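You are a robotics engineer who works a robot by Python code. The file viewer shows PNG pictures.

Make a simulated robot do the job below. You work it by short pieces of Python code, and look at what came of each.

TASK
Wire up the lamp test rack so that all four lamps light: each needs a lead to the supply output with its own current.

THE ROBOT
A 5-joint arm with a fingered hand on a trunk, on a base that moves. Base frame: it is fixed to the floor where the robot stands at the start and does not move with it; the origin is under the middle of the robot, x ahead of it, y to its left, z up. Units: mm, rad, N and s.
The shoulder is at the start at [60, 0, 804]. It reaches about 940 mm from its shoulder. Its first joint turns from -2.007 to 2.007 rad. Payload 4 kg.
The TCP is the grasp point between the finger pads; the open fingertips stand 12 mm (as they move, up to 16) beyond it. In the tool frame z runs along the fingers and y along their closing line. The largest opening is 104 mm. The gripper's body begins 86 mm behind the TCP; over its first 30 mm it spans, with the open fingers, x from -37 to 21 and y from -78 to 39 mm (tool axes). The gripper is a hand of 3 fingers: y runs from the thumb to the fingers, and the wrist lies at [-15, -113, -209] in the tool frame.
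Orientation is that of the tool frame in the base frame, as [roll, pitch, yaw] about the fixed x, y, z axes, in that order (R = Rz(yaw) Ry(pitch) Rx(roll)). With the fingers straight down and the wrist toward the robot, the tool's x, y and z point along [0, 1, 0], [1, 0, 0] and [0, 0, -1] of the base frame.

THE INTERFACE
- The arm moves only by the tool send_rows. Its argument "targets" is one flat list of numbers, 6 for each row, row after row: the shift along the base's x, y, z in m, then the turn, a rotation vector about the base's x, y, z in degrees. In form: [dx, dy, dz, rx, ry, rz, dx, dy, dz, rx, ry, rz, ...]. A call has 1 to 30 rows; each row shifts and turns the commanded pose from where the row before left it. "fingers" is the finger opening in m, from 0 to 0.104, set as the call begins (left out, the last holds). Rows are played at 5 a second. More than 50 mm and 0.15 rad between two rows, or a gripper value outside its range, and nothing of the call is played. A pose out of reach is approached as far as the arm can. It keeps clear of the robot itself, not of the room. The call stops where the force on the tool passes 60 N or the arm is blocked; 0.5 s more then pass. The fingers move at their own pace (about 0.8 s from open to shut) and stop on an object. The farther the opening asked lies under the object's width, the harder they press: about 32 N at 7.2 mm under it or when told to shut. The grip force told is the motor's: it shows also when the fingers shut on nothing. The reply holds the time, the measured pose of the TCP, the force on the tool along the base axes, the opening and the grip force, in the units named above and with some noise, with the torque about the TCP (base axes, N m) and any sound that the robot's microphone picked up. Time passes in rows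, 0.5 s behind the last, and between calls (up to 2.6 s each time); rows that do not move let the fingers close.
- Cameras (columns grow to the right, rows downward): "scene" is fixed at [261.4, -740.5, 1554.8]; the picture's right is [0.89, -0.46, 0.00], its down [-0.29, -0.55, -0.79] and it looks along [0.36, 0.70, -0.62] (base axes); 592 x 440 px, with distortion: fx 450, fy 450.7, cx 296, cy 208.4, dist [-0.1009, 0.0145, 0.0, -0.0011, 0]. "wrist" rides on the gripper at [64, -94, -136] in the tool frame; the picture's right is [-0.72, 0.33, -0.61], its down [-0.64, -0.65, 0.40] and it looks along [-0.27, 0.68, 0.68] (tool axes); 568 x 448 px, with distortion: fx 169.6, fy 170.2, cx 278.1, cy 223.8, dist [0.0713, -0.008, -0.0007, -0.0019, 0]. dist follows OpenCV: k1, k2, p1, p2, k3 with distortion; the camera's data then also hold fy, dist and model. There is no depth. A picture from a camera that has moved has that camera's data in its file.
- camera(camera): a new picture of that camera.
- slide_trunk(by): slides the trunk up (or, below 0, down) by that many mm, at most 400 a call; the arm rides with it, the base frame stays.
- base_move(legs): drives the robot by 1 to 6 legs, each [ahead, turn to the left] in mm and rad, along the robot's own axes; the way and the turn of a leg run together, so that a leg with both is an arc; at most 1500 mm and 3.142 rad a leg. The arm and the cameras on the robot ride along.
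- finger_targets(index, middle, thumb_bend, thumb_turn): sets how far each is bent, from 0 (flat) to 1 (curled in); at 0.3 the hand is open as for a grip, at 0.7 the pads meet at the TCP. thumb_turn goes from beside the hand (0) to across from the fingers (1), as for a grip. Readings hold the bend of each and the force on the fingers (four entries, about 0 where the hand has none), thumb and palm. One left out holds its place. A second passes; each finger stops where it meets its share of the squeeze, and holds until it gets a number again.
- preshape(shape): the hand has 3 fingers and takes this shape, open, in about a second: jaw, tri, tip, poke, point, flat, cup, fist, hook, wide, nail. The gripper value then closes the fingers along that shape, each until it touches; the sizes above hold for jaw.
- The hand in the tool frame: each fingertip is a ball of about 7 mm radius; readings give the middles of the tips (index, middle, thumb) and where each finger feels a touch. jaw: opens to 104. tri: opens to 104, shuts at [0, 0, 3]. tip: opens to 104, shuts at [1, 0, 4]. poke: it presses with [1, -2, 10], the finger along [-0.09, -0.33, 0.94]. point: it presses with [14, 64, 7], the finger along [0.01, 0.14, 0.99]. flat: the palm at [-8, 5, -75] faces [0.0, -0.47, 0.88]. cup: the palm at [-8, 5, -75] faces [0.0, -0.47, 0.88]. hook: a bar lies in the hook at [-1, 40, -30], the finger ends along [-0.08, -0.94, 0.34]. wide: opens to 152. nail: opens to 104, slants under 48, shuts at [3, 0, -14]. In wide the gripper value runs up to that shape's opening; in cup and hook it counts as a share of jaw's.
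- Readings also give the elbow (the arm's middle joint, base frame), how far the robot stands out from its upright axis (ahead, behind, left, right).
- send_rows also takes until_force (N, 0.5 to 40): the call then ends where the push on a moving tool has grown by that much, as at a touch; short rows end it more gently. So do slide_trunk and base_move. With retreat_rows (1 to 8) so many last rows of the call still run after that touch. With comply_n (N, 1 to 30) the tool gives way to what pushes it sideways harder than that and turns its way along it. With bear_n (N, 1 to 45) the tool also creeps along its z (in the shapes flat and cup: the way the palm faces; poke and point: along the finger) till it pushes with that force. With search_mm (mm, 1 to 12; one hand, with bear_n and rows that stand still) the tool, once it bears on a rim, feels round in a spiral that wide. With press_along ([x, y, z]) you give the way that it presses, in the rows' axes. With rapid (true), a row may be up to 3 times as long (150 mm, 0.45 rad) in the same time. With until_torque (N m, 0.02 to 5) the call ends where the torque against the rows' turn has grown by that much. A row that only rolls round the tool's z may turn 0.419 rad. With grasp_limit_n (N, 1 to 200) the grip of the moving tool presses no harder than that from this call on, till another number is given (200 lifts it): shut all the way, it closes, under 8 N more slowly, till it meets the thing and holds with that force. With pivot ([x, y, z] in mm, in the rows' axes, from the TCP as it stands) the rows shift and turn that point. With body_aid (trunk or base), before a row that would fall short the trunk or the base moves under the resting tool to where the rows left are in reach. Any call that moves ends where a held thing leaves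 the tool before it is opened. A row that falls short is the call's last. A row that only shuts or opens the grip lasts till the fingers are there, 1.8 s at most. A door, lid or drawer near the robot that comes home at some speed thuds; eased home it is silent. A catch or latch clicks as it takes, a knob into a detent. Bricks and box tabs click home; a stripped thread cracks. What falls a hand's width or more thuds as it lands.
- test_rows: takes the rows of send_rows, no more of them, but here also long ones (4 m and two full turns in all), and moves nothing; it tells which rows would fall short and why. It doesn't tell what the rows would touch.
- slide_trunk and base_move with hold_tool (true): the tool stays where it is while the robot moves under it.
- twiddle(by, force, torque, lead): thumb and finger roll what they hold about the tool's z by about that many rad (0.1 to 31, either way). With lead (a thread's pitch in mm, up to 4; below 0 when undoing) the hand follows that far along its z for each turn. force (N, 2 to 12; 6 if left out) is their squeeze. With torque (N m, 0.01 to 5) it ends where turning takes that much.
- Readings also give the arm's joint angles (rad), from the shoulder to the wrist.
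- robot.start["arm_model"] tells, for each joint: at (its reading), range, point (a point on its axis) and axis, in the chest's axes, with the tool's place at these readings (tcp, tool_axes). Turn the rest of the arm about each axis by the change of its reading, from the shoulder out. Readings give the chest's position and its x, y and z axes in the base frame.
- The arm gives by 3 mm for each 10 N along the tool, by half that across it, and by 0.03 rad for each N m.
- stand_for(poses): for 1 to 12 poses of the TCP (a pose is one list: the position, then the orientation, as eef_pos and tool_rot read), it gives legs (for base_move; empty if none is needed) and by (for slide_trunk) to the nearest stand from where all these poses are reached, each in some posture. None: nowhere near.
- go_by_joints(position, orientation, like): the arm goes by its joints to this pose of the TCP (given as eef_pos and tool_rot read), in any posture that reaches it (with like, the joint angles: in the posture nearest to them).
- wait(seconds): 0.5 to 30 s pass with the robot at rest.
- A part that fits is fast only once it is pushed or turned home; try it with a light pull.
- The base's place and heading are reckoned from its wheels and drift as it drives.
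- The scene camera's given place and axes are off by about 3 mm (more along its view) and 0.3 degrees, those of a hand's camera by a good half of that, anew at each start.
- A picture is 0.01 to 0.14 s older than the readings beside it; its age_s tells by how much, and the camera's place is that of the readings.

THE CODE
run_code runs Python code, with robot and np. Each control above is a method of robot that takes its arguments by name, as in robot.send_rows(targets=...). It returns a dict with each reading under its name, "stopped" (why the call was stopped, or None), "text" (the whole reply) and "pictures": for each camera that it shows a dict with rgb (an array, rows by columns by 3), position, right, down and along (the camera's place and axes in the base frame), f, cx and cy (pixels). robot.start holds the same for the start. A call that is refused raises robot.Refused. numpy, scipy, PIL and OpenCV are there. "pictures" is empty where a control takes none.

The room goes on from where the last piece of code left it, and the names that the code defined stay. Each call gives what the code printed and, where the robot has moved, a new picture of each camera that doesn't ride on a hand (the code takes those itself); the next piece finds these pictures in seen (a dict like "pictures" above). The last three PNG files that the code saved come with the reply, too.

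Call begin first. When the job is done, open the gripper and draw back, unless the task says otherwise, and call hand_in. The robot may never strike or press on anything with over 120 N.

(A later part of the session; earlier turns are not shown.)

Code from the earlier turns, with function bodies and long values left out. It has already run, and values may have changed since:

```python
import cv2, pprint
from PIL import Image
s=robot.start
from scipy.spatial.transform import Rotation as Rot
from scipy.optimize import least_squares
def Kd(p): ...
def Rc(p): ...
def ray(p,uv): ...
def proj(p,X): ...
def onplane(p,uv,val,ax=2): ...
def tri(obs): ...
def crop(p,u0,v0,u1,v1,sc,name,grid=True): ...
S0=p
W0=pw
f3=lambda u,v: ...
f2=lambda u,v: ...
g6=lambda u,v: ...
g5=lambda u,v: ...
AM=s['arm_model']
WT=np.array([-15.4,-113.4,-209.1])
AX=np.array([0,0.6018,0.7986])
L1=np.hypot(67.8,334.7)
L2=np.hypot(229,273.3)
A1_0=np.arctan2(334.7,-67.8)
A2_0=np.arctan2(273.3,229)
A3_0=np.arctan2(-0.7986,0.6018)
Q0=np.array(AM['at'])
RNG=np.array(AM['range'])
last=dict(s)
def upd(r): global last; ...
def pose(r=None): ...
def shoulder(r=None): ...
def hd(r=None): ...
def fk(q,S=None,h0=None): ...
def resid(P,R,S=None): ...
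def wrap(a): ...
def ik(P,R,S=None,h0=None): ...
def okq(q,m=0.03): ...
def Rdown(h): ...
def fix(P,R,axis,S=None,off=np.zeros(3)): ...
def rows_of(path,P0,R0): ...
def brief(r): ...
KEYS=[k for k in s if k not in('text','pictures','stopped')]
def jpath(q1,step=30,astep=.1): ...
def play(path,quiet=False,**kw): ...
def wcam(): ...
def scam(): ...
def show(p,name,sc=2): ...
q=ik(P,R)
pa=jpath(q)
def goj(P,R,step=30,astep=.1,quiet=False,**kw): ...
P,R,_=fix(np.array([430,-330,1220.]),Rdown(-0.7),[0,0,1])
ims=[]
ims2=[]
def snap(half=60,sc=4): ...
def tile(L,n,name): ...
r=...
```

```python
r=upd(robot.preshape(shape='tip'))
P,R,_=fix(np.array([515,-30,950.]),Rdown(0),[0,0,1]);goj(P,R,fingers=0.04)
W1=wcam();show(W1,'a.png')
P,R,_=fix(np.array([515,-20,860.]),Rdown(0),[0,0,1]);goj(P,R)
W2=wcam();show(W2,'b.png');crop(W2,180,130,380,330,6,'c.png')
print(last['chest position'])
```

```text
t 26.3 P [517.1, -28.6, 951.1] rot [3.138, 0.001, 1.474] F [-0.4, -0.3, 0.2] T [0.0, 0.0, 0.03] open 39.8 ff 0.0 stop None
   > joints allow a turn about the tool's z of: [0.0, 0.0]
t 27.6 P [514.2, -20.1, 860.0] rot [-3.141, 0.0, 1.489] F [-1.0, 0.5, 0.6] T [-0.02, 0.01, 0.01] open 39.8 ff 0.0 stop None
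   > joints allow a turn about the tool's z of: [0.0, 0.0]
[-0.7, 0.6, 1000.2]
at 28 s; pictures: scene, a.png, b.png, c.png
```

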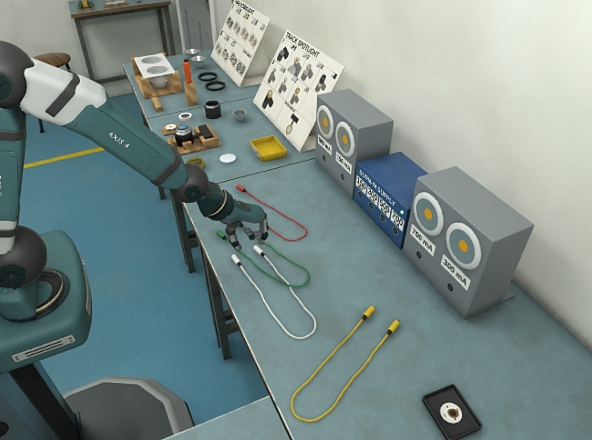

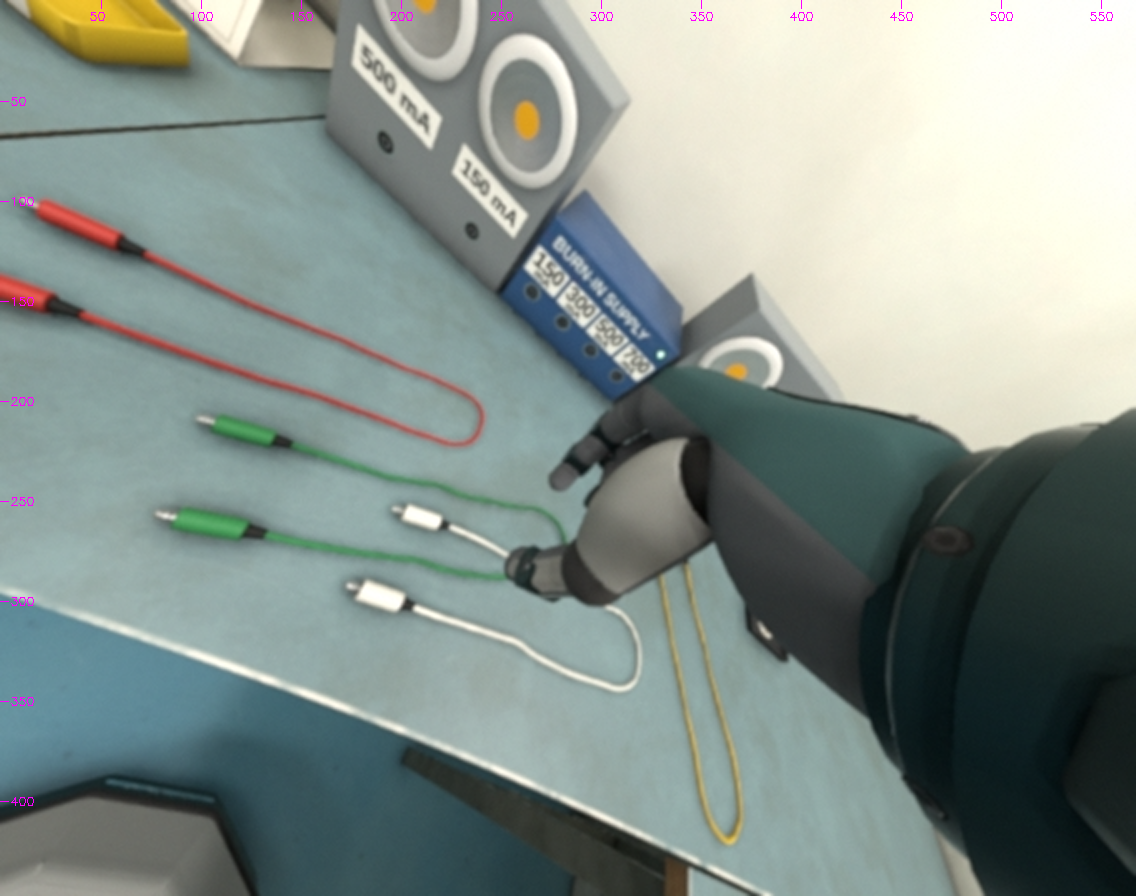

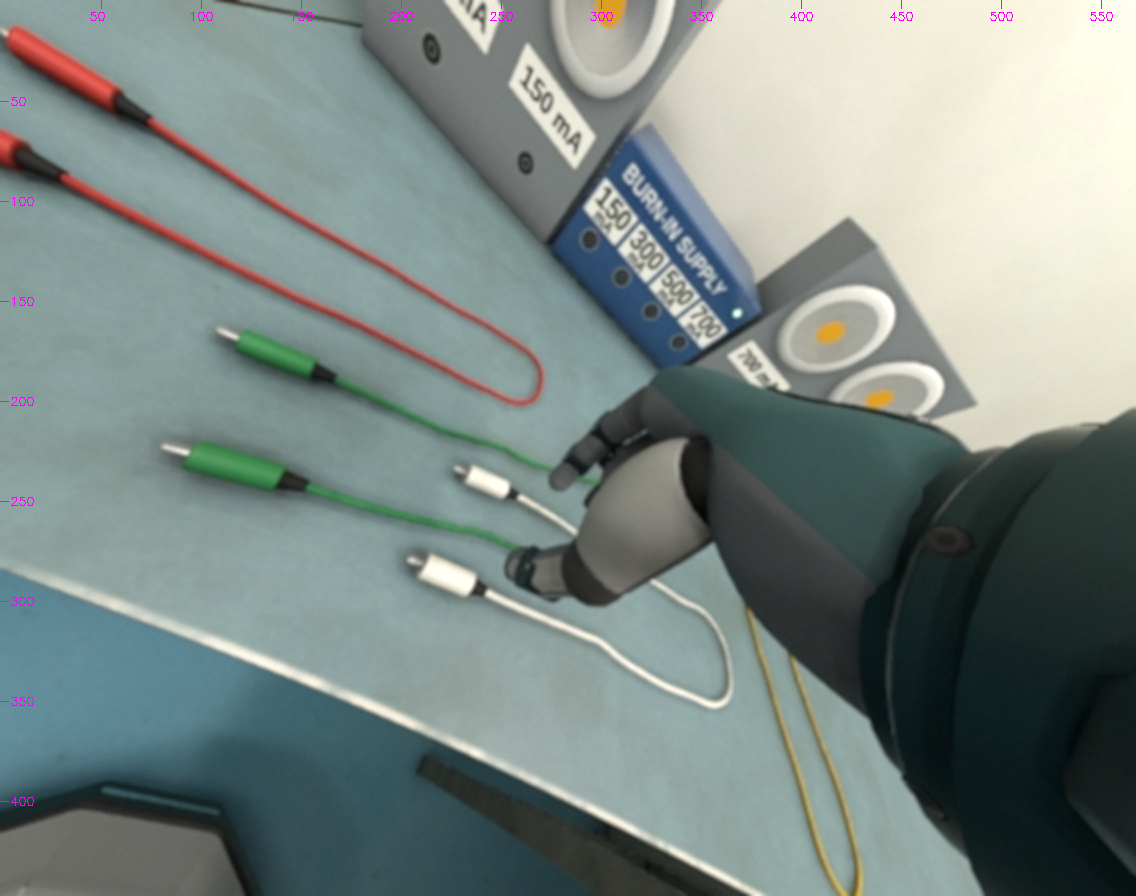

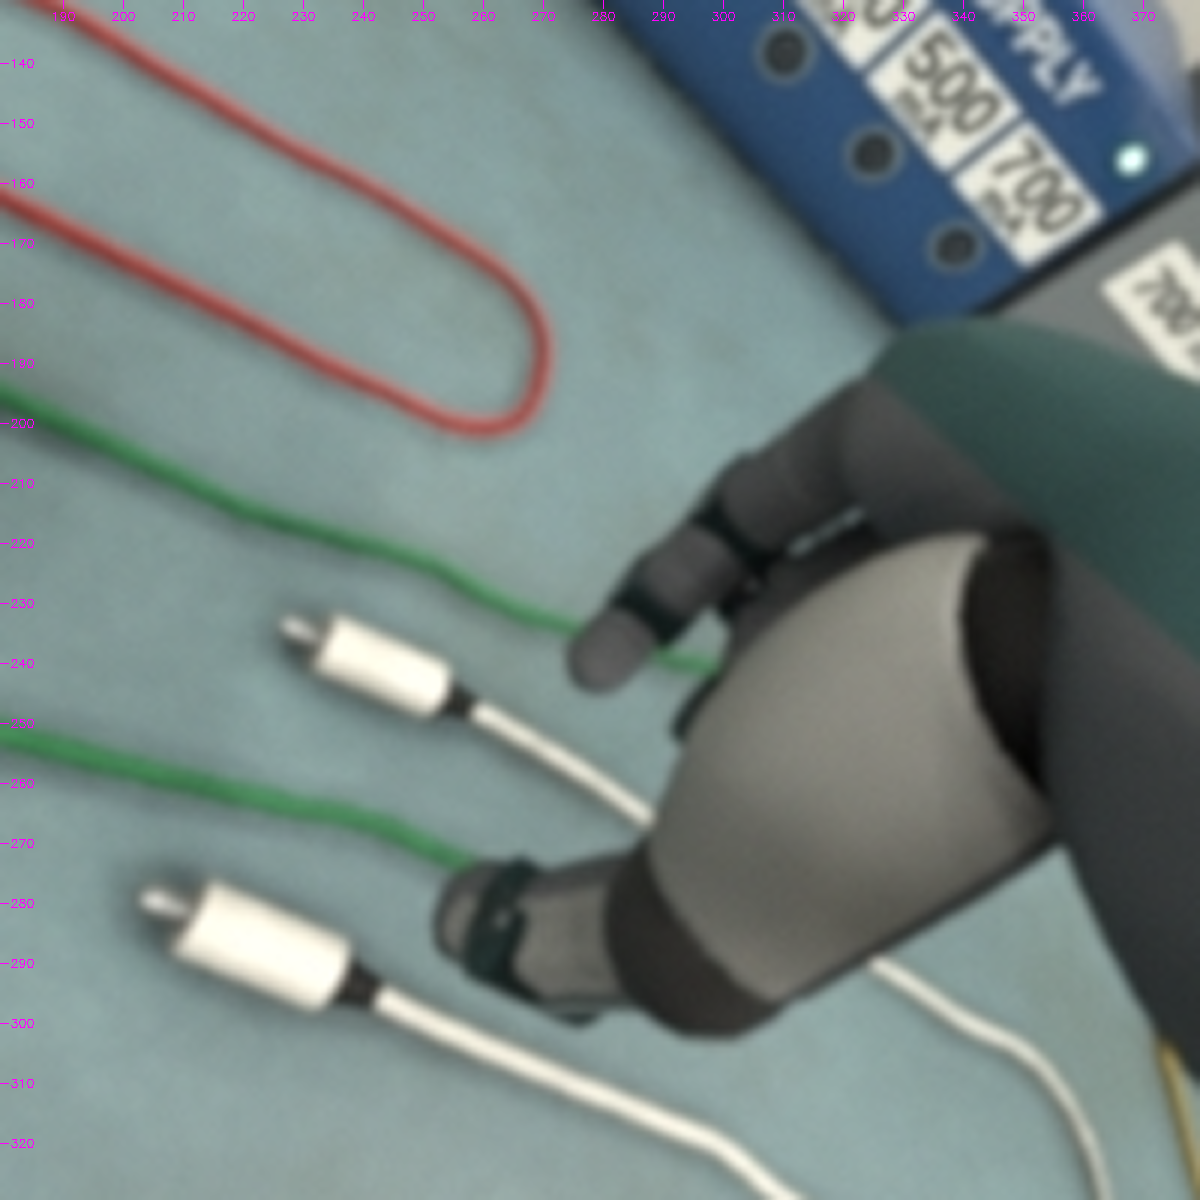

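```python
for nm,a in [('legA',(312,546)),('legB',(458,797)),('legB2',(600,890)),('base fr',(365,715)),('base f',(270,645))]: print(nm,onplane(W0,f2(*a),0))
print(onplane(W1,f2(405,760),0),onplane(W2,f2(420,768),0), tri([(W0,f2(312,546)),(W1,f2(405,762))]))
for a in [(680,1075),(572,815)]: print(onplane(S0,f3(*a),0))
HF=np.radians(-2.3)
def Rplug(h,t,phi=0):
    d=np.array([np.cos(h),np.sin(h),0]);up=np.array([0,0,1.]);y=np.cross(d,up)
    z=np.sin(t)*d-np.cos(t)*up;R=np.column_stack([np.cross(y,z),y,z])
    return Rot.from_rotvec(d*phi).as_matrix()@R
SOCK=dict(L500=[860.9,231,852],L150=[856,121.7,852],S150=[852.4,28.4,852],S300=[850.5,-24.8,852],S500=[848.2,-78.2,852],S700=[845.8,-131.6,852],R700=[842.5,-223.8,852],R300=[838.1,-332.8,852])
T=np.radians(40);dF=np.array([np.cos(HF),np.sin(HF),0])
for Sx in (60,130):
  for k,v in SOCK.items():
    S=np.array([Sx,0,1000.]);P,R,a=fix(np.array(v)-15*dF,Rplug(HF,T,0.78),dF,S,np.array([0,0,3.5]));q=ik(P,R,S)
    print(Sx,k,np.degrees(a+.78).round(1),q,okq(q),(P+R@[64,-94,-136]).round())
crop(S0,0,50,120,290,6,'a.png')
```

```text
legA [ 373.118 -398.675    0.   ]
legB [-500.873 -375.199    0.   ]
legB2 [-1095.657  -572.317     0.   ]
base fr [-126.839 -294.453    0.   ]
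base f [ 189.975 -214.144    0.   ]
[ 373.823 -394.65     0.   ] [ 373.822 -390.233    0.   ] (array([ 371.955, -397.639,    0.144]), [1.5, 1.5])
[488.075 291.259   0.   ]
[504.642 816.918   0.   ]
60 L500 55.6 [-0.268  1.071  0.     0.881  0.     0.62   2.402] True [ 803.  164. 1013.]
60 L150 50.4 [-0.128  0.973  0.     1.056  0.     0.565  2.237] True [ 798.   70. 1019.]
60 S150 46.1 [-0.003  0.939  0.     1.112  0.     0.552  2.091] True [ 795.  -11. 1022.]
60 S300 43.6 [0.068 0.936 0.    1.112 0.    0.554 2.008] True [ 794.  -57. 1024.]
60 S500 41.2 [0.14  0.945 0.    1.094 0.    0.561 1.924] True [ 792. -103. 1025.]
60 S700 38.7 [0.211 0.965 0.    1.055 0.    0.575 1.841] True [ 789. -148. 1026.]
60 R700 34.4 [0.329 1.037 0.    0.917 0.    0.623 1.703] True [ 787. -228. 1027.]
60 R300 29.2 [0.458 1.219 0.    0.571 0.    0.756 1.548] True [ 783. -321. 1027.]
130 L500 56.6 [-0.294  0.835  0.     1.335  0.     0.397  2.433] True [ 802.  161. 1012.]
130 L150 50.9 [-0.142  0.76   0.     1.457  0.     0.375  2.253] True [ 798.   68. 1018.]
130 S150 46.1 [-0.004  0.732  0.     1.498  0.     0.372  2.092] True [ 795.  -11. 1022.]
130 S300 43.4 [0.075 0.729 0.    1.498 0.    0.375 2.   ] True [ 794.  -56. 1024.]
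130 S500 40.7 [0.155 0.736 0.    1.483 0.    0.38  1.907] True [ 792. -101. 1026.]
130 S700 37.9 [0.232 0.752 0.    1.452 0.    0.388 1.816] True [ 790. -146. 1027.]
130 R700 33.2 [0.361 0.807 0.    1.351 0.    0.412 1.665] True [ 787. -224. 1027.]
130 R300 27.4 [0.499 0.915 0.    1.155 0.    0.462 1.499] True [ 783. -315. 1027.]
at 28 s; pictures: a.png
```

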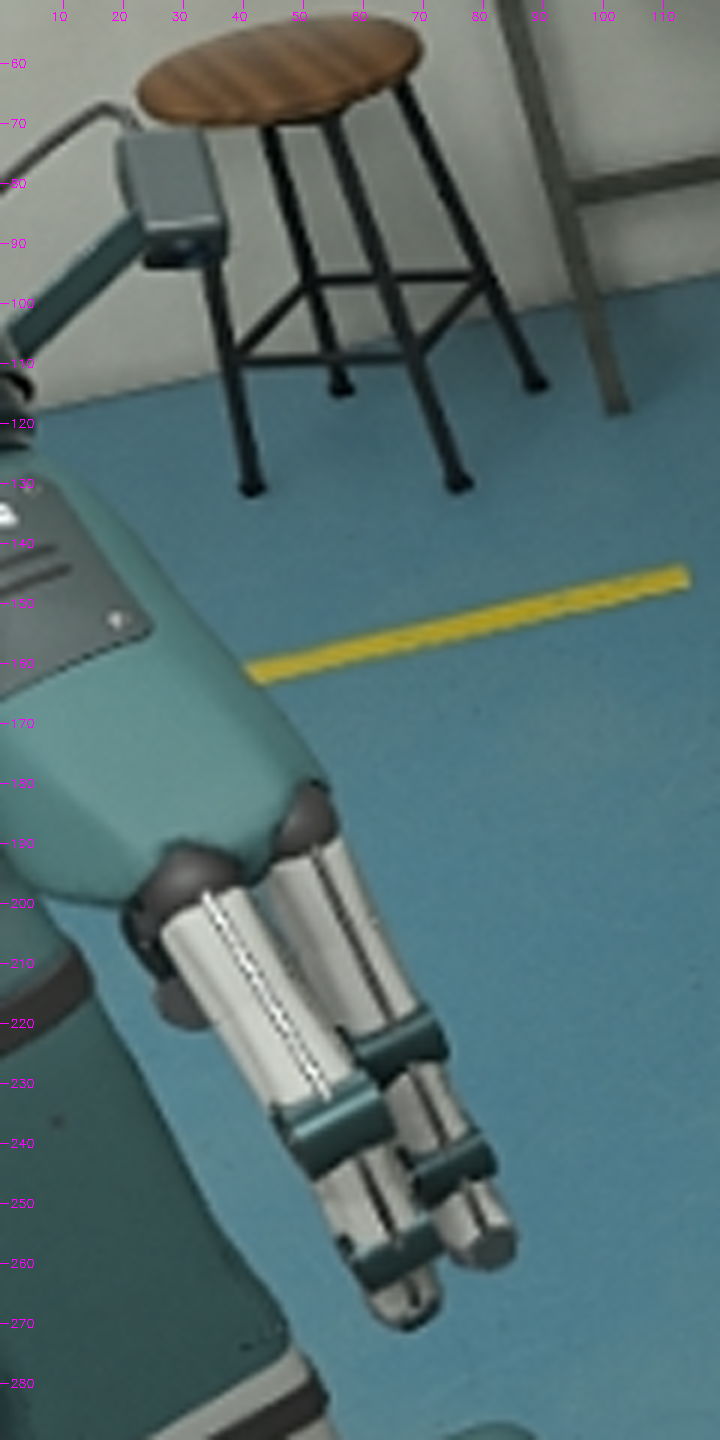

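```python
def avgpose(n=4):
    rs=[upd(robot.wait(seconds=0.5)) for _ in range(n)]
    P=np.mean([r['eef_pos'] for r in rs],0);R=Rot.from_euler('xyz',[r['tool_rot'] for r in rs]).mean().as_matrix()
    return P,R,rs
P,R,rs=avgpose(6)
for r in rs: print(r['eef_pos'],r['tool_rot'],r['joint angles'],r['contact_force'])
for i in range(4):
    w=wcam();print(w['position'],w['along'],R.T@(w['position']-P),Rc(w)@R)
VIEWS=[]
for y in (200,80,-40,-160,-290):
    P0=np.array([690,y,880.]);h=np.arctan2(y,630)
    P,R,_=fix(P0,Rdown(h),[0,0,1]);print(ik(P,R));goj(P,R,quiet=True);robot.wait(seconds=.5);upd(robot.wait(seconds=.5))
    VIEWS.append(wcam())
tile([v['rgb'] for v in VIEWS],3,'a.png')
```

```text
[514.3, -20.2, 860.2] [-3.141, 0.0, 1.489] [0.079, 0.176, 0.0, 2.314, 0.0, 0.007, 0.0] [0.4, 0.0, -0.4]
[514.3, -20.2, 860.3] [-3.141, 0.0, 1.489] [0.079, 0.176, 0.0, 2.314, 0.0, 0.007, 0.0] [0.5, 0.7, 0.0]
[514.3, -20.2, 860.3] [-3.141, 0.0, 1.489] [0.079, 0.176, 0.0, 2.314, 0.0, 0.007, 0.0] [-0.5, 0.9, 0.1]
[514.3, -20.2, 860.3] [-3.141, 0.0, 1.489] [0.079, 0.176, 0.0, 2.314, 0.0, 0.007, 0.0] [-1.0, 0.2, 0.7]
[514.3, -20.2, 860.3] [-3.141, 0.0, 1.489] [0.079, 0.176, 0.0, 2.314, 0.0, 0.007, 0.0] [-0.3, -0.3, -0.5]
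[514.3, -20.2, 860.3] [-3.141, 0.0, 1.489] [0.079, 0.176, 0.0, 2.314, 0.0, 0.007, 0.0] [0.8, 0.7, 0.1]
[424.4  51.4 995.5] [ 0.66  -0.323 -0.678] [  64.015  -95.53  -135.16 ] [[-0.718  0.328 -0.614]
 [-0.643 -0.651  0.404]
 [-0.267  0.685  0.678]]
[424.4  51.4 995.5] [ 0.66  -0.323 -0.678] [  64.015  -95.53  -135.16 ] [[-0.718  0.328 -0.614]
 [-0.643 -0.651  0.404]
 [-0.267  0.685  0.678]]
[424.4  51.4 995.5] [ 0.66  -0.323 -0.678] [  64.015  -95.53  -135.16 ] [[-0.718  0.328 -0.614]
 [-0.643 -0.651  0.404]
 [-0.267  0.685  0.678]]
[424.4  51.4 995.5] [ 0.66  -0.323 -0.678] [  64.015  -95.53  -135.16 ] [[-0.718  0.328 -0.614]
 [-0.643 -0.651  0.404]
 [-0.267  0.685  0.678]]
[-0.281  0.632  0.     1.518  0.     0.346 -0.   ]
[-0.099  0.564  0.     1.635  0.     0.298 -0.   ]
[ 0.091  0.554  0.     1.651  0.     0.291 -0.   ]
[ 0.275  0.603  0.     1.567  0.     0.325 -0.   ]
[ 0.456  0.725  0.     1.356  0.     0.416 -0.   ]
at 45 s; pictures: scene, a.png
```

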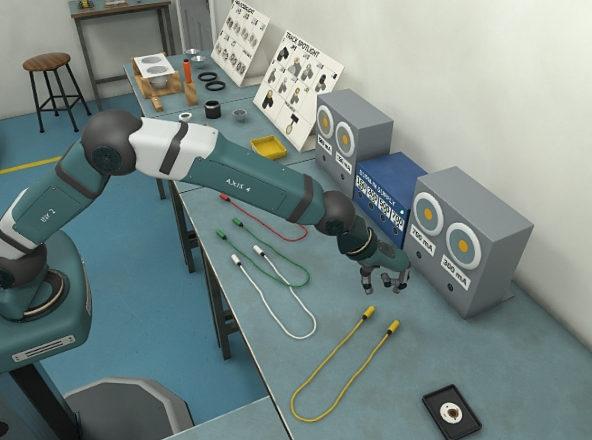

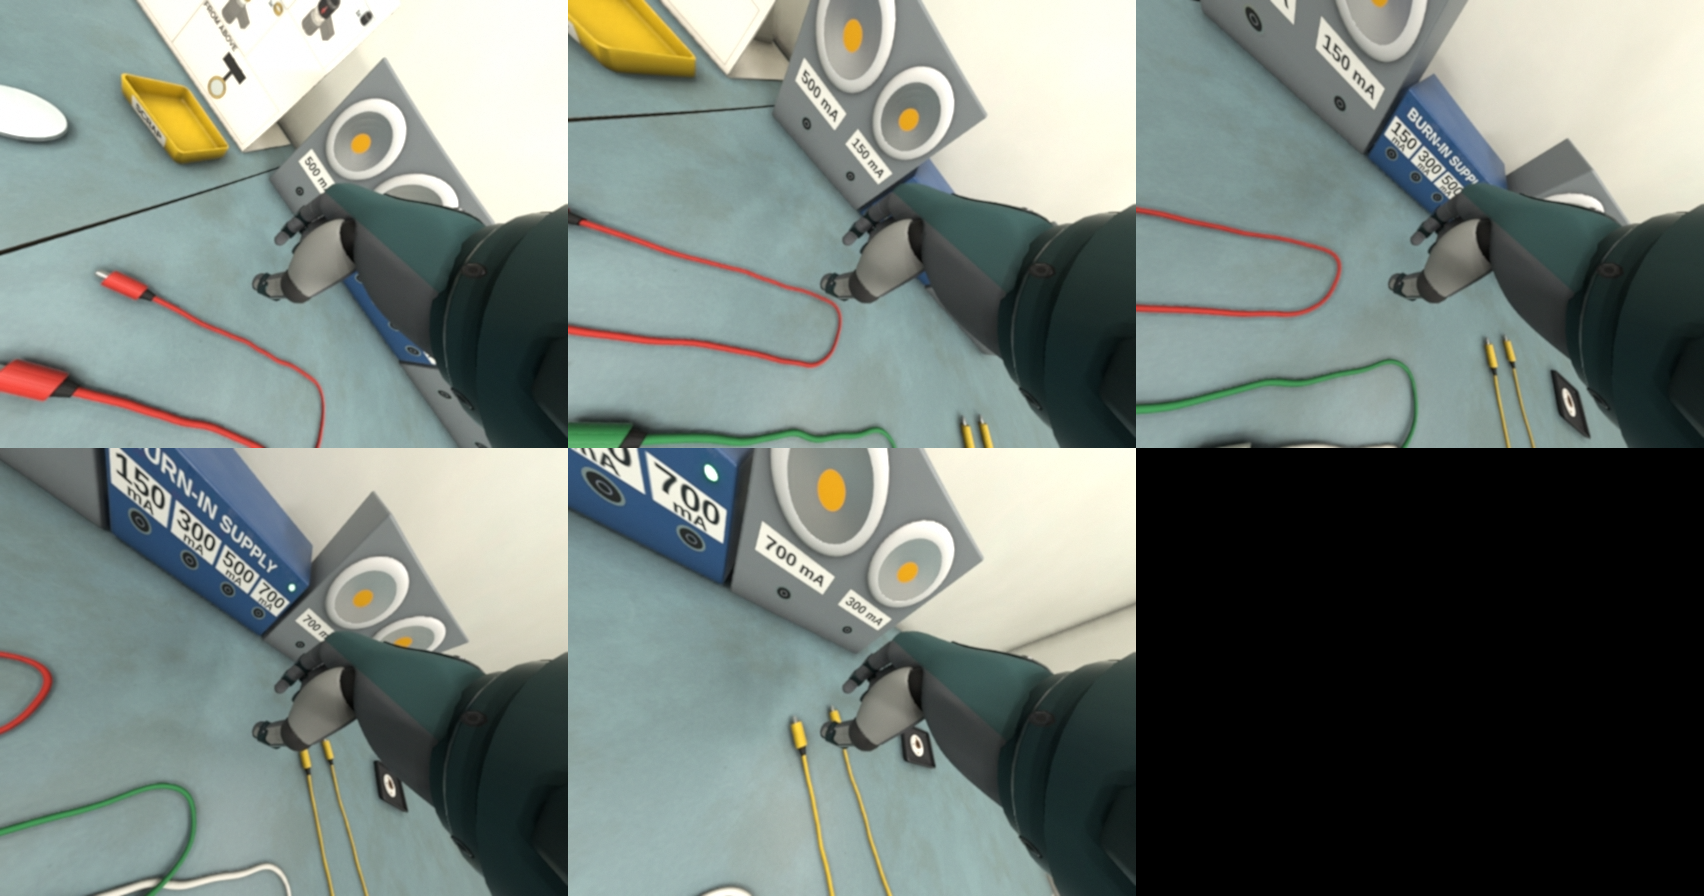

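```python
OFF=np.array([0,0,3.5])
def inspose(Pc,t=T,h=None,off=OFF):
    h=HF if h is None else h
    d=np.array([np.cos(h),np.sin(h),0]);P,R,a=fix(np.array(Pc,float),Rplug(h,t,0.78),d,None,off);return P,R
def settle(): return upd(robot.wait(seconds=.8))
P,R=inspose([720,-300,900]);goj(P,R)
for k in ['R300','R700','S700','S300','L150','L500']:
    P,R=inspose(np.array(SOCK[k])-75*dF+[0,0,10]);goj(P,R,quiet=True);settle();VIEWS.append(wcam())
    if k=='R700': a=scam();crop(a,300,130,500,330,5,'b.png')
tile([v['rgb'] for v in VIEWS[5:]],3,'a.png')
for v in [W1,W2]+VIEWS:
    P,R=v['pose'];Pf,Rf,_=fk(v['last']['joint angles'],shoulder(v['last']),hd(v['last']))
    print(R.T@(v['position']-P),(Rc(v)@R)[2],Pf-P,v['last']['chest position'],v['last']['robot x, y, heading'])
```

```text
t 48.2 P [718.3, -302.7, 901.4] rot [-2.53, -0.609, -0.419] F [-0.6, 0.3, 0.0] T [-0.02, -0.02, -0.01] open 39.8 ff 0.1 stop None
   > joints allow a turn about the tool's z of: [0.175, 0.0]
[  63.535  -96.013 -137.109] [-0.268  0.684  0.678] [-1.149  1.326  0.317] [-0.6, 0.6, 1000.2] [0.0, -0.3, 0.002]
[  63.916  -95.521 -135.143] [-0.267  0.685  0.678] [-0.559  0.799 -0.522] [-0.7, 0.6, 1000.2] [0.0, -0.3, 0.002]
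[  62.711  -95.825 -135.945] [-0.268  0.683  0.679] [-2.169  0.935 -0.693] [-0.6, 0.6, 1000.2] [0.0, -0.3, 0.002]
[  62.364  -95.026 -133.501] [-0.27   0.686  0.676] [-1.755  0.966 -2.091] [-0.6, 0.6, 1000.2] [0.0, -0.3, 0.002]
[  63.87   -95.815 -135.089] [-0.269  0.684  0.679] [-1.581  2.116 -0.129] [-0.7, 0.6, 1000.2] [0.0, -0.3, 0.002]
[  62.736  -93.764 -136.57 ] [-0.267  0.683  0.68 ] [-0.544  1.165  0.685] [-0.7, 0.5, 1000.2] [0.0, -0.3, 0.002]
[  62.932  -95.115 -133.831] [-0.266  0.684  0.679] [-0.615  1.881 -0.939] [-0.6, 0.5, 1000.2] [0.0, -0.3, 0.002]
[  65.505  -94.815 -135.503] [-0.268  0.683  0.679] [ 0.219  1.74  -0.728] [-0.6, 0.5, 1000.2] [0.0, -0.3, 0.002]
[  64.045  -93.251 -135.845] [-0.268  0.684  0.678] [ 0.606  1.37  -0.585] [-0.6, 0.5, 1000.2] [0.0, -0.3, 0.002]
[  64.369  -93.846 -137.565] [-0.266  0.685  0.678] [-0.522  1.482  0.127] [-0.6, 0.6, 1000.2] [0.0, -0.3, 0.002]
[  64.383  -93.012 -136.671] [-0.271  0.683  0.678] [-1.128  2.512 -0.578] [-0.6, 0.6, 1000.2] [0.0, -0.3, 0.002]
[  62.441  -93.908 -137.565] [-0.267  0.685  0.678] [-1.27   2.394  0.671] [-0.6, 0.6, 1000.2] [0.0, -0.3, 0.002]
[  66.028  -93.979 -136.47 ] [-0.27   0.684  0.678] [-0.771  2.259 -0.048] [-0.7, 0.6, 1000.2] [0.0, -0.3, 0.002]
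at 61 s; pictures: scene, b.png, a.png
```

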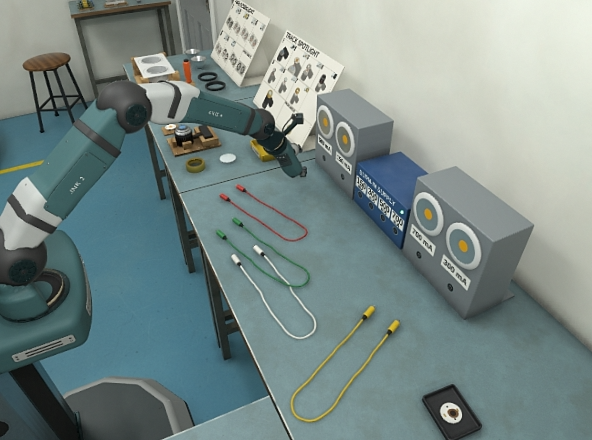

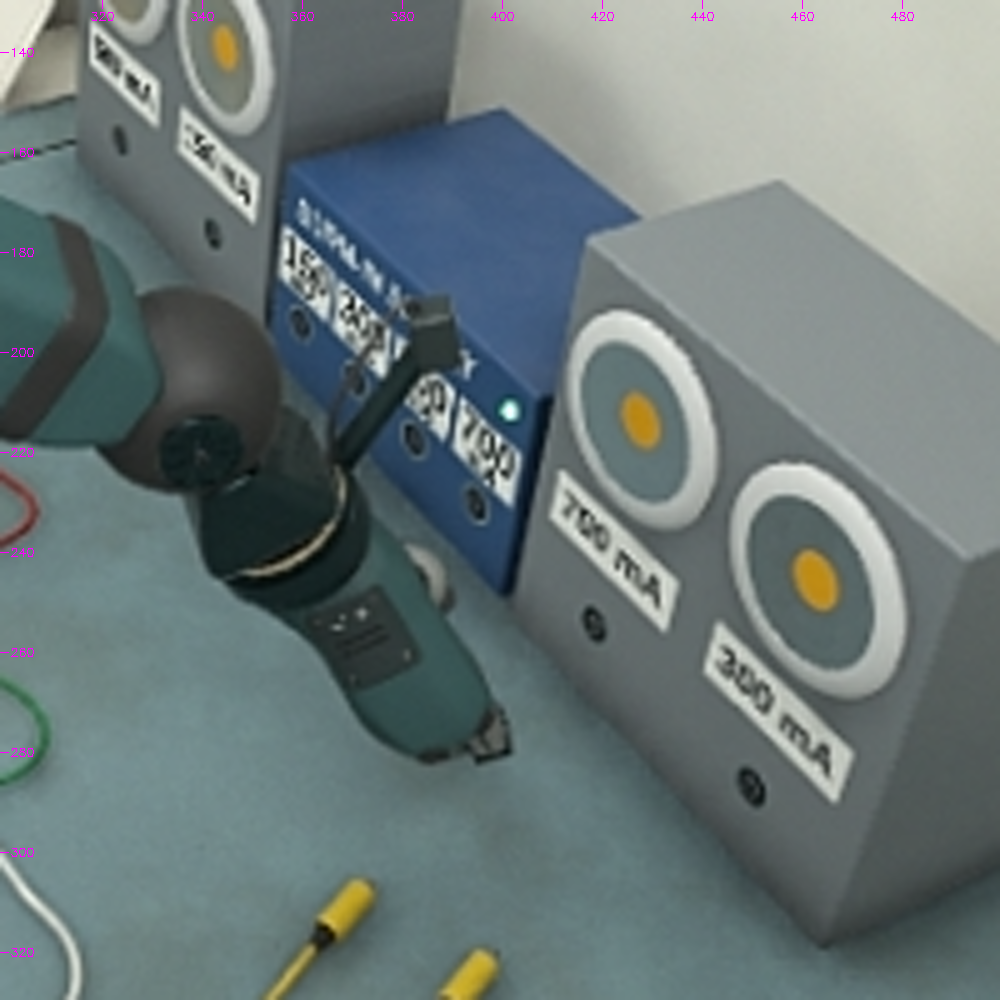

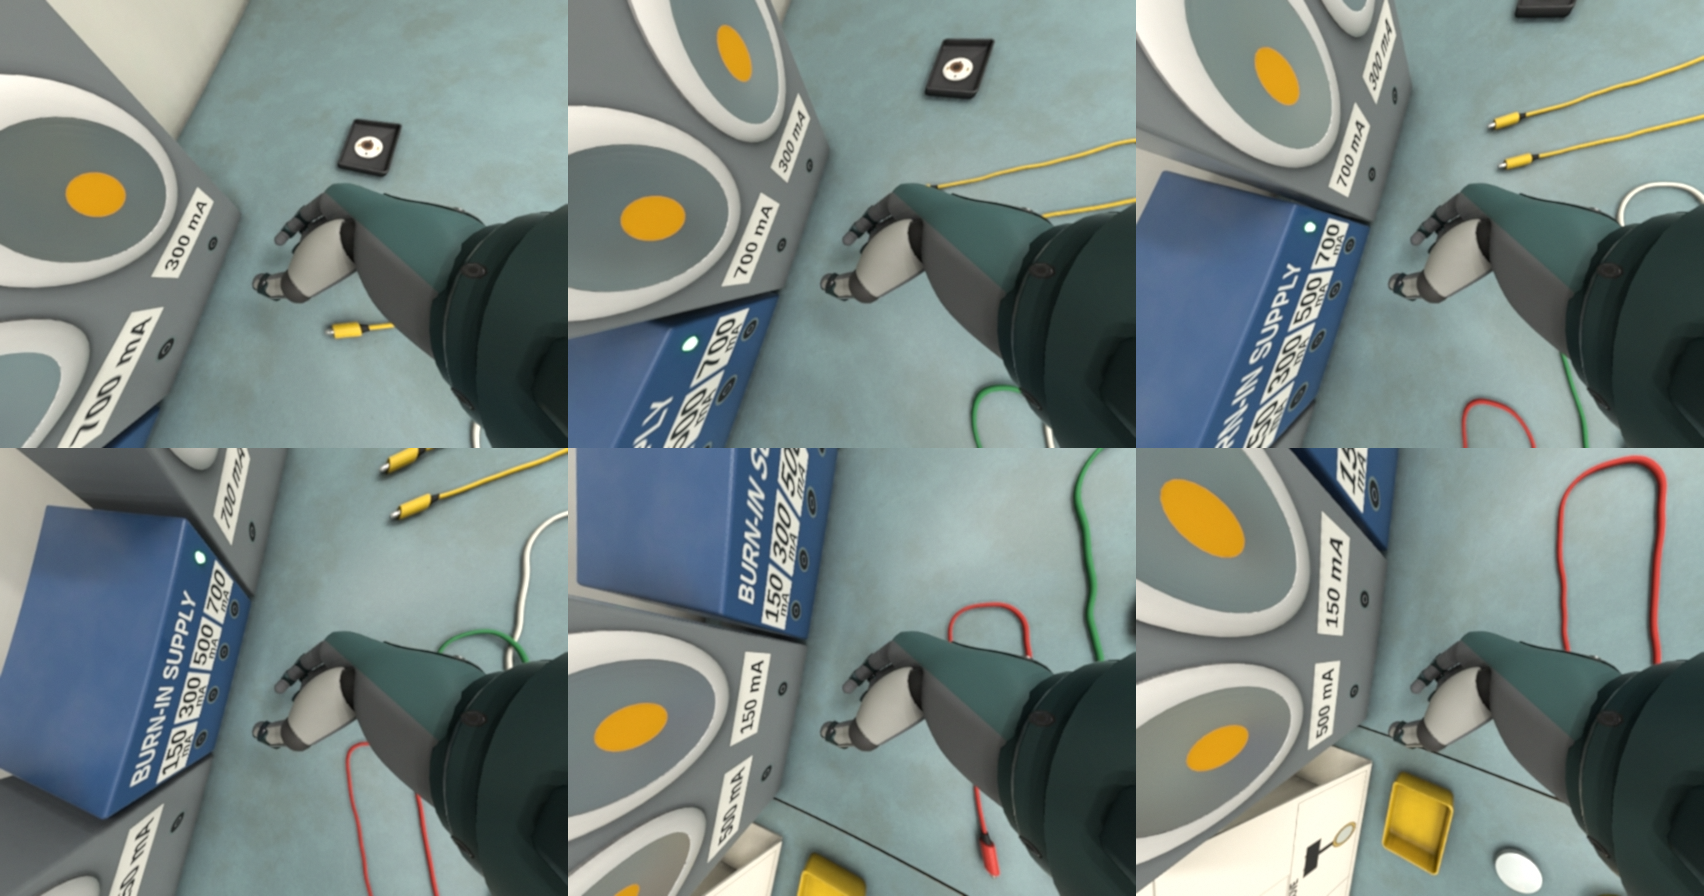

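```python
def rect(p,C,e1,e2,half=16,res=.25,half2=None):
    half2=half2 or half
    g=np.arange(-half,half+res/2,res);g2=np.arange(-half2,half2+res/2,res);A,B=np.meshgrid(g,g2)
    X=np.array(C,float)+A[...,None]*np.array(e1)+B[...,None]*np.array(e2)
    uv=proj(p,X.reshape(-1,3)).reshape(A.shape+(2,)).astype(np.float32)
    return cv2.remap(np.ascontiguousarray(p['rgb']),uv[...,0],uv[...,1],cv2.INTER_CUBIC)
eR=np.array([np.sin(HF),-np.cos(HF),0]);eD=np.array([0,0,-1.])
handmask=np.zeros((448,568),np.uint8);cv2.fillPoly(handmask,[np.array([(245,285),(270,235),(325,178),(400,188),(480,212),(568,195),(568,448),(470,448),(425,360),(360,285),(300,310)])],1)
def findsock(p,C):
    im=rect(p,C,eR,eD).astype(np.float32).mean(2)
    yy,xx=np.mgrid[-40:41,-40:41]*.25;rr=np.hypot(xx,yy)
    tp=np.where(rr<7,-1.,0)+np.where((rr>7.3)&(rr<10),1.,0);tp=cv2.GaussianBlur(tp.astype(np.float32),(0,0),3)
    m=cv2.matchTemplate(im,tp,cv2.TM_CCOEFF_NORMED);m=cv2.resize(m,None,fx=4,fy=4,interpolation=cv2.INTER_CUBIC)
    j,i=np.unravel_index(m.argmax(),m.shape);a=((i+.5)/4-.5-24)*.25;b=((j+.5)/4-.5-24)*.25
    return np.array(C)+a*eR+b*eD,m.max(),(a,b)
OBS=[];pats=[]
ALLV=[S0,W1,W2]+VIEWS
for k,C in SOCK.items():
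    for iv,v in enumerate(ALLV):
        if (np.array(C)-v['position'])@v['along']<50: continue
        uv=proj(v,C);H,Wd=v['rgb'].shape[:2]
        if not(15<uv[0]<Wd-15 and 15<uv[1]<H-15): continue
        if iv and handmask[int(uv[1]),int(uv[0])]: continue
        X,sc,(a,b)=findsock(v,C)
        if sc<.55: continue
        OBS.append((k,iv,proj(v,X)));im=rect(v,C,eR,eD);cv2.circle(im,(int(64+a*4),int(64+b*4)),28,(255,0,255),1);cv2.putText(im,f'{k} {iv} {sc:.2f}',(2,12),0,.4,(255,255,0),1);pats.append(im)
tile(pats,11,'a.png');print(len(OBS))
for k in SOCK: print(k,tri([(ALLV[iv],uv) for kk,iv,uv in OBS if kk==k]))
```

```text
54
L500 (array([862.725, 236.865, 847.025]), [1.4, 1.6, 0.8, 0.4, 0.7, 1.9])
L150 (array([859.051, 127.611, 846.465]), [0.6, 1.9, 0.7, 0.6, 0.6, 2.8])
S150 (array([854.861,  33.426, 846.591]), [1.6, 1.9, 1.1, 1.1, 1.4, 1.7, 2.2, 1.5])
S300 (array([852.957, -20.14 , 846.895]), [1.4, 2.1, 1.0, 1.1, 1.1, 2.0, 2.5])
S500 (array([850.756, -74.217, 846.502]), [1.3, 2.1, 1.4, 1.1, 1.3, 1.6, 2.2, 1.3, 1.9])
S700 (array([ 848.228, -128.148,  847.134]), [1.1, 2.4, 1.6, 1.2, 1.5, 2.0, 1.1, 1.8])
R700 (array([ 843.972, -221.261,  847.57 ]), [1.5, 1.7, 0.8, 1.4, 1.7])
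R300 (array([ 840.08 , -330.546,  847.437]), [1.8, 0.4, 0.6, 1.4, 1.0])
at 61 s; pictures: a.png
```

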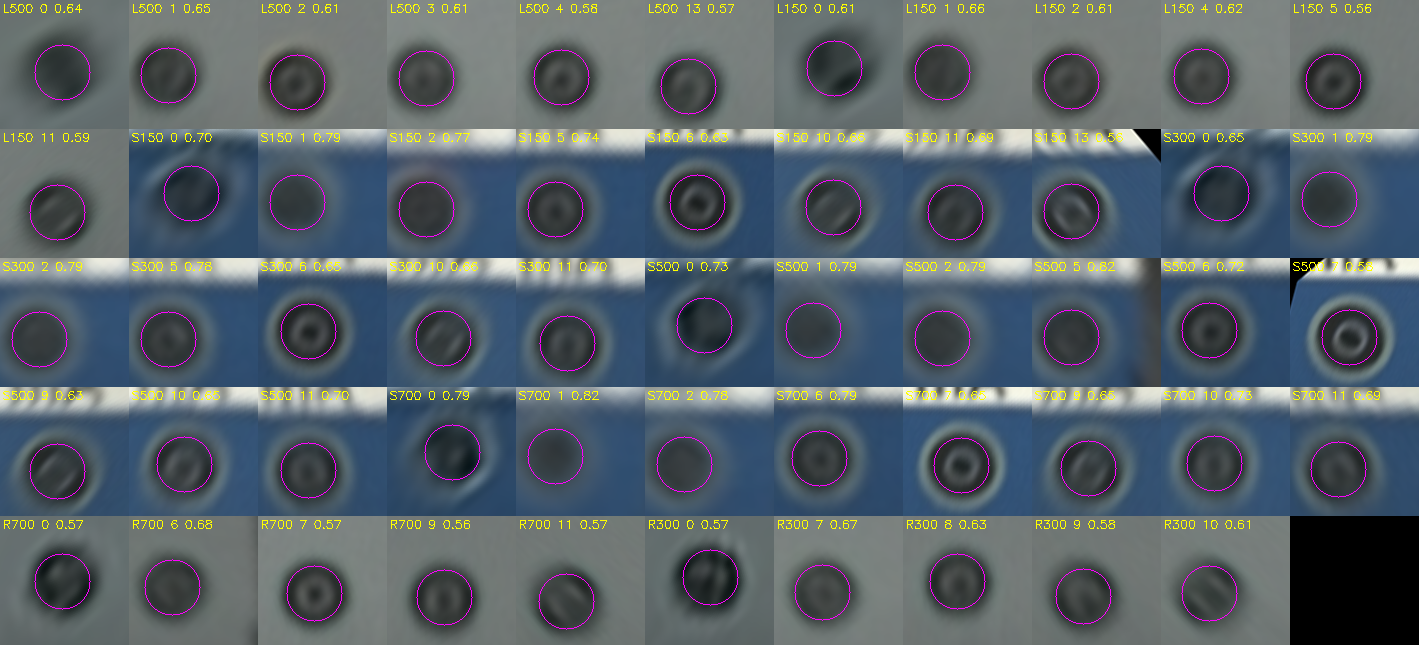

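```python
for k in SOCK: SOCK[k]=tri([(ALLV[iv],uv) for kk,iv,uv in OBS if kk==k])[0]
def findsock(p,C):
    im=rect(p,C,eR,eD).astype(np.float32).mean(2)
    yy,xx=np.mgrid[-40:41,-40:41]*.25;rr=np.hypot(xx,yy)
    tp=np.where(rr<7.6,-1.,0)+np.where((rr>7.9)&(rr<10),1.,0);tp=cv2.GaussianBlur(tp.astype(np.float32),(0,0),3)
    m=cv2.matchTemplate(im,tp,cv2.TM_CCOEFF_NORMED);m=cv2.resize(m,None,fx=4,fy=4,interpolation=cv2.INTER_CUBIC)
    j,i=np.unravel_index(m.argmax(),m.shape);a=((i+.5)/4-.5-24)*.25;b=((j+.5)/4-.5-24)*.25
    return np.array(C)+a*eR+b*eD,m.max(),(a,b)
OBS=[]
for k,C in SOCK.items():
    for iv,v in enumerate(ALLV):
        if (np.array(C)-v['position'])@v['along']<50: continue
        uv=proj(v,C);H,Wd=v['rgb'].shape[:2]
        if not(15<uv[0]<Wd-15 and 15<uv[1]<H-15): continue
        if iv and handmask[int(uv[1]),int(uv[0])]: continue
        X,sc,(a,b)=findsock(v,C)
        if sc>.45 and max(abs(a),abs(b))<5: OBS.append((k,iv,proj(v,X)))
print(len(OBS))
WV=ALLV[1:]
CT=np.mean([v['pose'][1].T@(v['position']-v['pose'][0]) for v in WV],0)
CR=Rot.from_matrix([Rc(v)@v['pose'][1] for v in WV]).mean().as_matrix();print(CT,CR)
CT=np.array([64.,-94.3,-136.])
def srcs(v):
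    P,R=v['pose'];Pf,Rf,_=fk(v['last']['joint angles'],shoulder(v['last']),hd(v['last']))
    Rk=Rot.from_matrix(CR.T@Rc(v)).as_matrix().T;Pk=v['position']-Rk@CT
    return [(P,R),(Pf,Rf),(Pk,Rk)]
def mkcam(v,P,R,mt=np.zeros(6)):
    c=dict(v);Rr=Rot.from_rotvec(mt[3:]).as_matrix()@CR@R.T
    c['position']=P+R@(CT+mt[:3]);c['right'],c['down'],c['along']=Rr;return c
def mkscene(v,ms):
    c=dict(v);c['position']=np.array(v['position'])+ms[:3];c['right'],c['down'],c['along']=Rot.from_rotvec(ms[3:]).as_matrix()@Rc(v);return c
SK=list(SOCK)
def BA(wts,sp=.7,sr=.002):
    base=[]
    for v in WV:
        ss=srcs(v);base.append((sum(w*x[0] for w,x in zip(wts,ss))/sum(wts),Rot.from_matrix([x[1] for x in ss]).mean(wts).as_matrix()))
    n=len(WV)
    def f(x):
        X=x[:24].reshape(8,3);mt=x[24:30];ms=x[30:36];dv=x[36:].reshape(n,6)
        cams=[mkscene(S0,ms)]+[mkcam(v,b[0]+d[:3],Rot.from_rotvec(d[3:]).as_matrix()@b[1],mt) for v,b,d in zip(WV,base,dv)]
        r=[(proj(cams[iv],X[SK.index(k)])-uv)/.25 for k,iv,uv in OBS]
        pl=np.polyfit(X[:,1],X[:,0],1)
        return np.concatenate(r+[mt[:3]/1.7,mt[3:]/.003,ms[:3]/3.5,ms[3:]/.005,(dv[:,:3]/sp).ravel(),(dv[:,3:]/sr).ravel(),(X[:,2]-X[:,2].mean())/.3,(X[:,0]-np.polyval(pl,X[:,1]))/.5])
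    x0=np.concatenate([np.array([SOCK[k] for k in SK]).ravel(),np.zeros(12+6*n)])
    return least_squares(f,x0,x_scale='jac',loss='soft_l1',max_nfev=15)
for wts in ([1,0,0],[0,1,0],[0,0,1],[1,1,1]):
    o=BA(wts);print(wts,o.cost,o.x[24:36],o.x[36:].reshape(-1,6).std(0)*[1,1,1,1e3,1e3,1e3],np.sqrt(np.mean(o.fun[:2*len(OBS)]**2))*.25);print(o.x[:24].reshape(8,3)[[0,3,7]])
```

```text
59
[  63.757  -94.607 -135.908] [[-0.719  0.326 -0.613]
 [-0.641 -0.652  0.405]
 [-0.268  0.684  0.678]]
[1, 0, 0] 11.570378968151607 [ 0.628 -2.039 -0.053  0.002  0.002  0.    -1.192 -1.308  0.341 -0.001  0.001 -0.001] [0.423 0.434 0.319 0.56  0.347 0.783] 0.06066688611294039
[[ 863.426  239.711  846.107]
 [ 853.319  -17.885  846.077]
 [ 841.431 -328.984  846.186]]
[0, 1, 0] 28.0335573878309 [ 0.234 -0.505 -0.247  0.002  0.    -0.002 -1.134  0.375  0.099 -0.     0.001 -0.001] [0.931 0.561 0.714 0.794 0.744 0.71 ] 0.07416040906320179
[[ 862.583  239.102  846.432]
 [ 852.592  -18.148  846.432]
 [ 840.456 -328.58   846.597]]
[0, 0, 1] 11.995183527912763 [ 0.132 -0.96   0.327  0.002  0.002 -0.    -0.865 -1.213 -0.403 -0.     0.001 -0.002] [0.435 0.444 0.41  0.422 0.497 1.03 ] 0.05806131837330036
[[ 863.037  237.666  845.434]
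 [ 852.954  -19.556  845.486]
 [ 840.893 -329.975  845.558]]
[1, 1, 1] 11.367883242435312 [ 0.285 -0.999 -0.164  0.002  0.001 -0.001 -0.939 -0.081 -0.184 -0.     0.001 -0.002] [0.5   0.451 0.219 0.435 0.333 0.609] 0.05739270219087108
[[ 862.882  238.054  846.194]
 [ 852.743  -18.973  846.194]
 [ 840.648 -329.186  846.266]]
at 61 s; pictures: none, as the robot has not moved
```

```python
WTS=[1,.3,1]
o=BA(WTS);MT=o.x[24:30].copy();MS=o.x[30:36].copy()
for i,k in enumerate(SK): SOCK[k]=o.x[3*i:3*i+3].copy()
XS=np.array([SOCK[k] for k in SK]);pl=np.polyfit(XS[:,1],XS[:,0],1);HF=-np.arctan(pl[0]);dF=np.array([np.cos(HF),np.sin(HF),0]);eR=np.array([np.sin(HF),-np.cos(HF),0])
print(XS,np.degrees(HF),MT,MS)
def fused(v):
    ss=srcs(v);return sum(w*x[0] for w,x in zip(WTS,ss))/sum(WTS),Rot.from_matrix([x[1] for x in ss]).mean(WTS).as_matrix()
def cal(v):
    P,R=fused(v);c=mkcam(v,P,R,MT);c['fp']=(P,R);return c
def look():
    settle();return cal(wcam())
def scene(): return mkscene(scam(),MS)
SC0=mkscene(S0,MS)
def grasppose(C,h,t0=T,off=OFF):
    """closing line level and across a plug of heading h; tilt as the arm needs"""
    R=Rplug(h,t0);P,R,a=fix(np.array(C,float),R,R[:,1],None,off)
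    d=np.array([np.cos(h),np.sin(h),0]);return P,R,np.arcsin(R[:,2]@d)
for nm,C,h in [('y1',[672,-281,810],23.5),('y2',[695,-335,810],24)]:
    P,R,t=grasppose(C,np.radians(h));print(nm,np.degrees(t),ik(P,R))
P,R=inspose([720,0,900]);goj(P,R,quiet=True)
P,R,t=grasppose([640,-300,880],np.radians(22));goj(P,R);Y0=look()
P,R,t=grasppose([680,-340,845],np.radians(24));goj(P,R);Y1=look()
crop(Y0,160,170,340,350,6,'a.png');crop(Y1,160,170,340,350,6,'b.png');a=scene();crop(a,320,240,440,360,8,'c.png')
```

```text
[[ 863.118  237.696  846.282]
 [ 858.695  128.14   846.31 ]
 [ 854.954   34.445  846.263]
 [ 852.854  -19.327  846.269]
 [ 850.745  -73.055  846.252]
 [ 848.57  -126.843  846.34 ]
 [ 844.887 -220.308  846.366]
 [ 840.641 -329.535  846.356]] -2.2689109150479445 [ 0.201 -1.074 -0.132  0.002  0.001 -0.001] [-0.883 -0.239 -0.14  -0.     0.001 -0.002]
y1 36.85624404039362 [ 0.49   0.722  0.     1.767  0.    -0.225  0.894]
y2 32.07108788889677 [ 0.54   0.82   0.     1.528  0.    -0.034  0.805]
t 65.8 P [638.8, -300.7, 884.4] rot [3.139, -0.608, 0.387] F [-0.1, 0.0, -0.2] T [0.01, 0.03, 0.01] open 39.8 ff 0.0 stop None
   > joints allow a turn about the tool's z of: [0.0, 0.0]
t 67.6 P [679.3, -340.9, 848.2] rot [-3.138, -0.536, 0.418] F [-0.5, -0.7, 0.8] T [-0.01, -0.03, 0.06] open 39.8 ff 0.0 stop None
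   > joints allow a turn about the tool's z of: [0.0, 0.0]
at 68 s; pictures: scene, a.png, b.png, c.png
```

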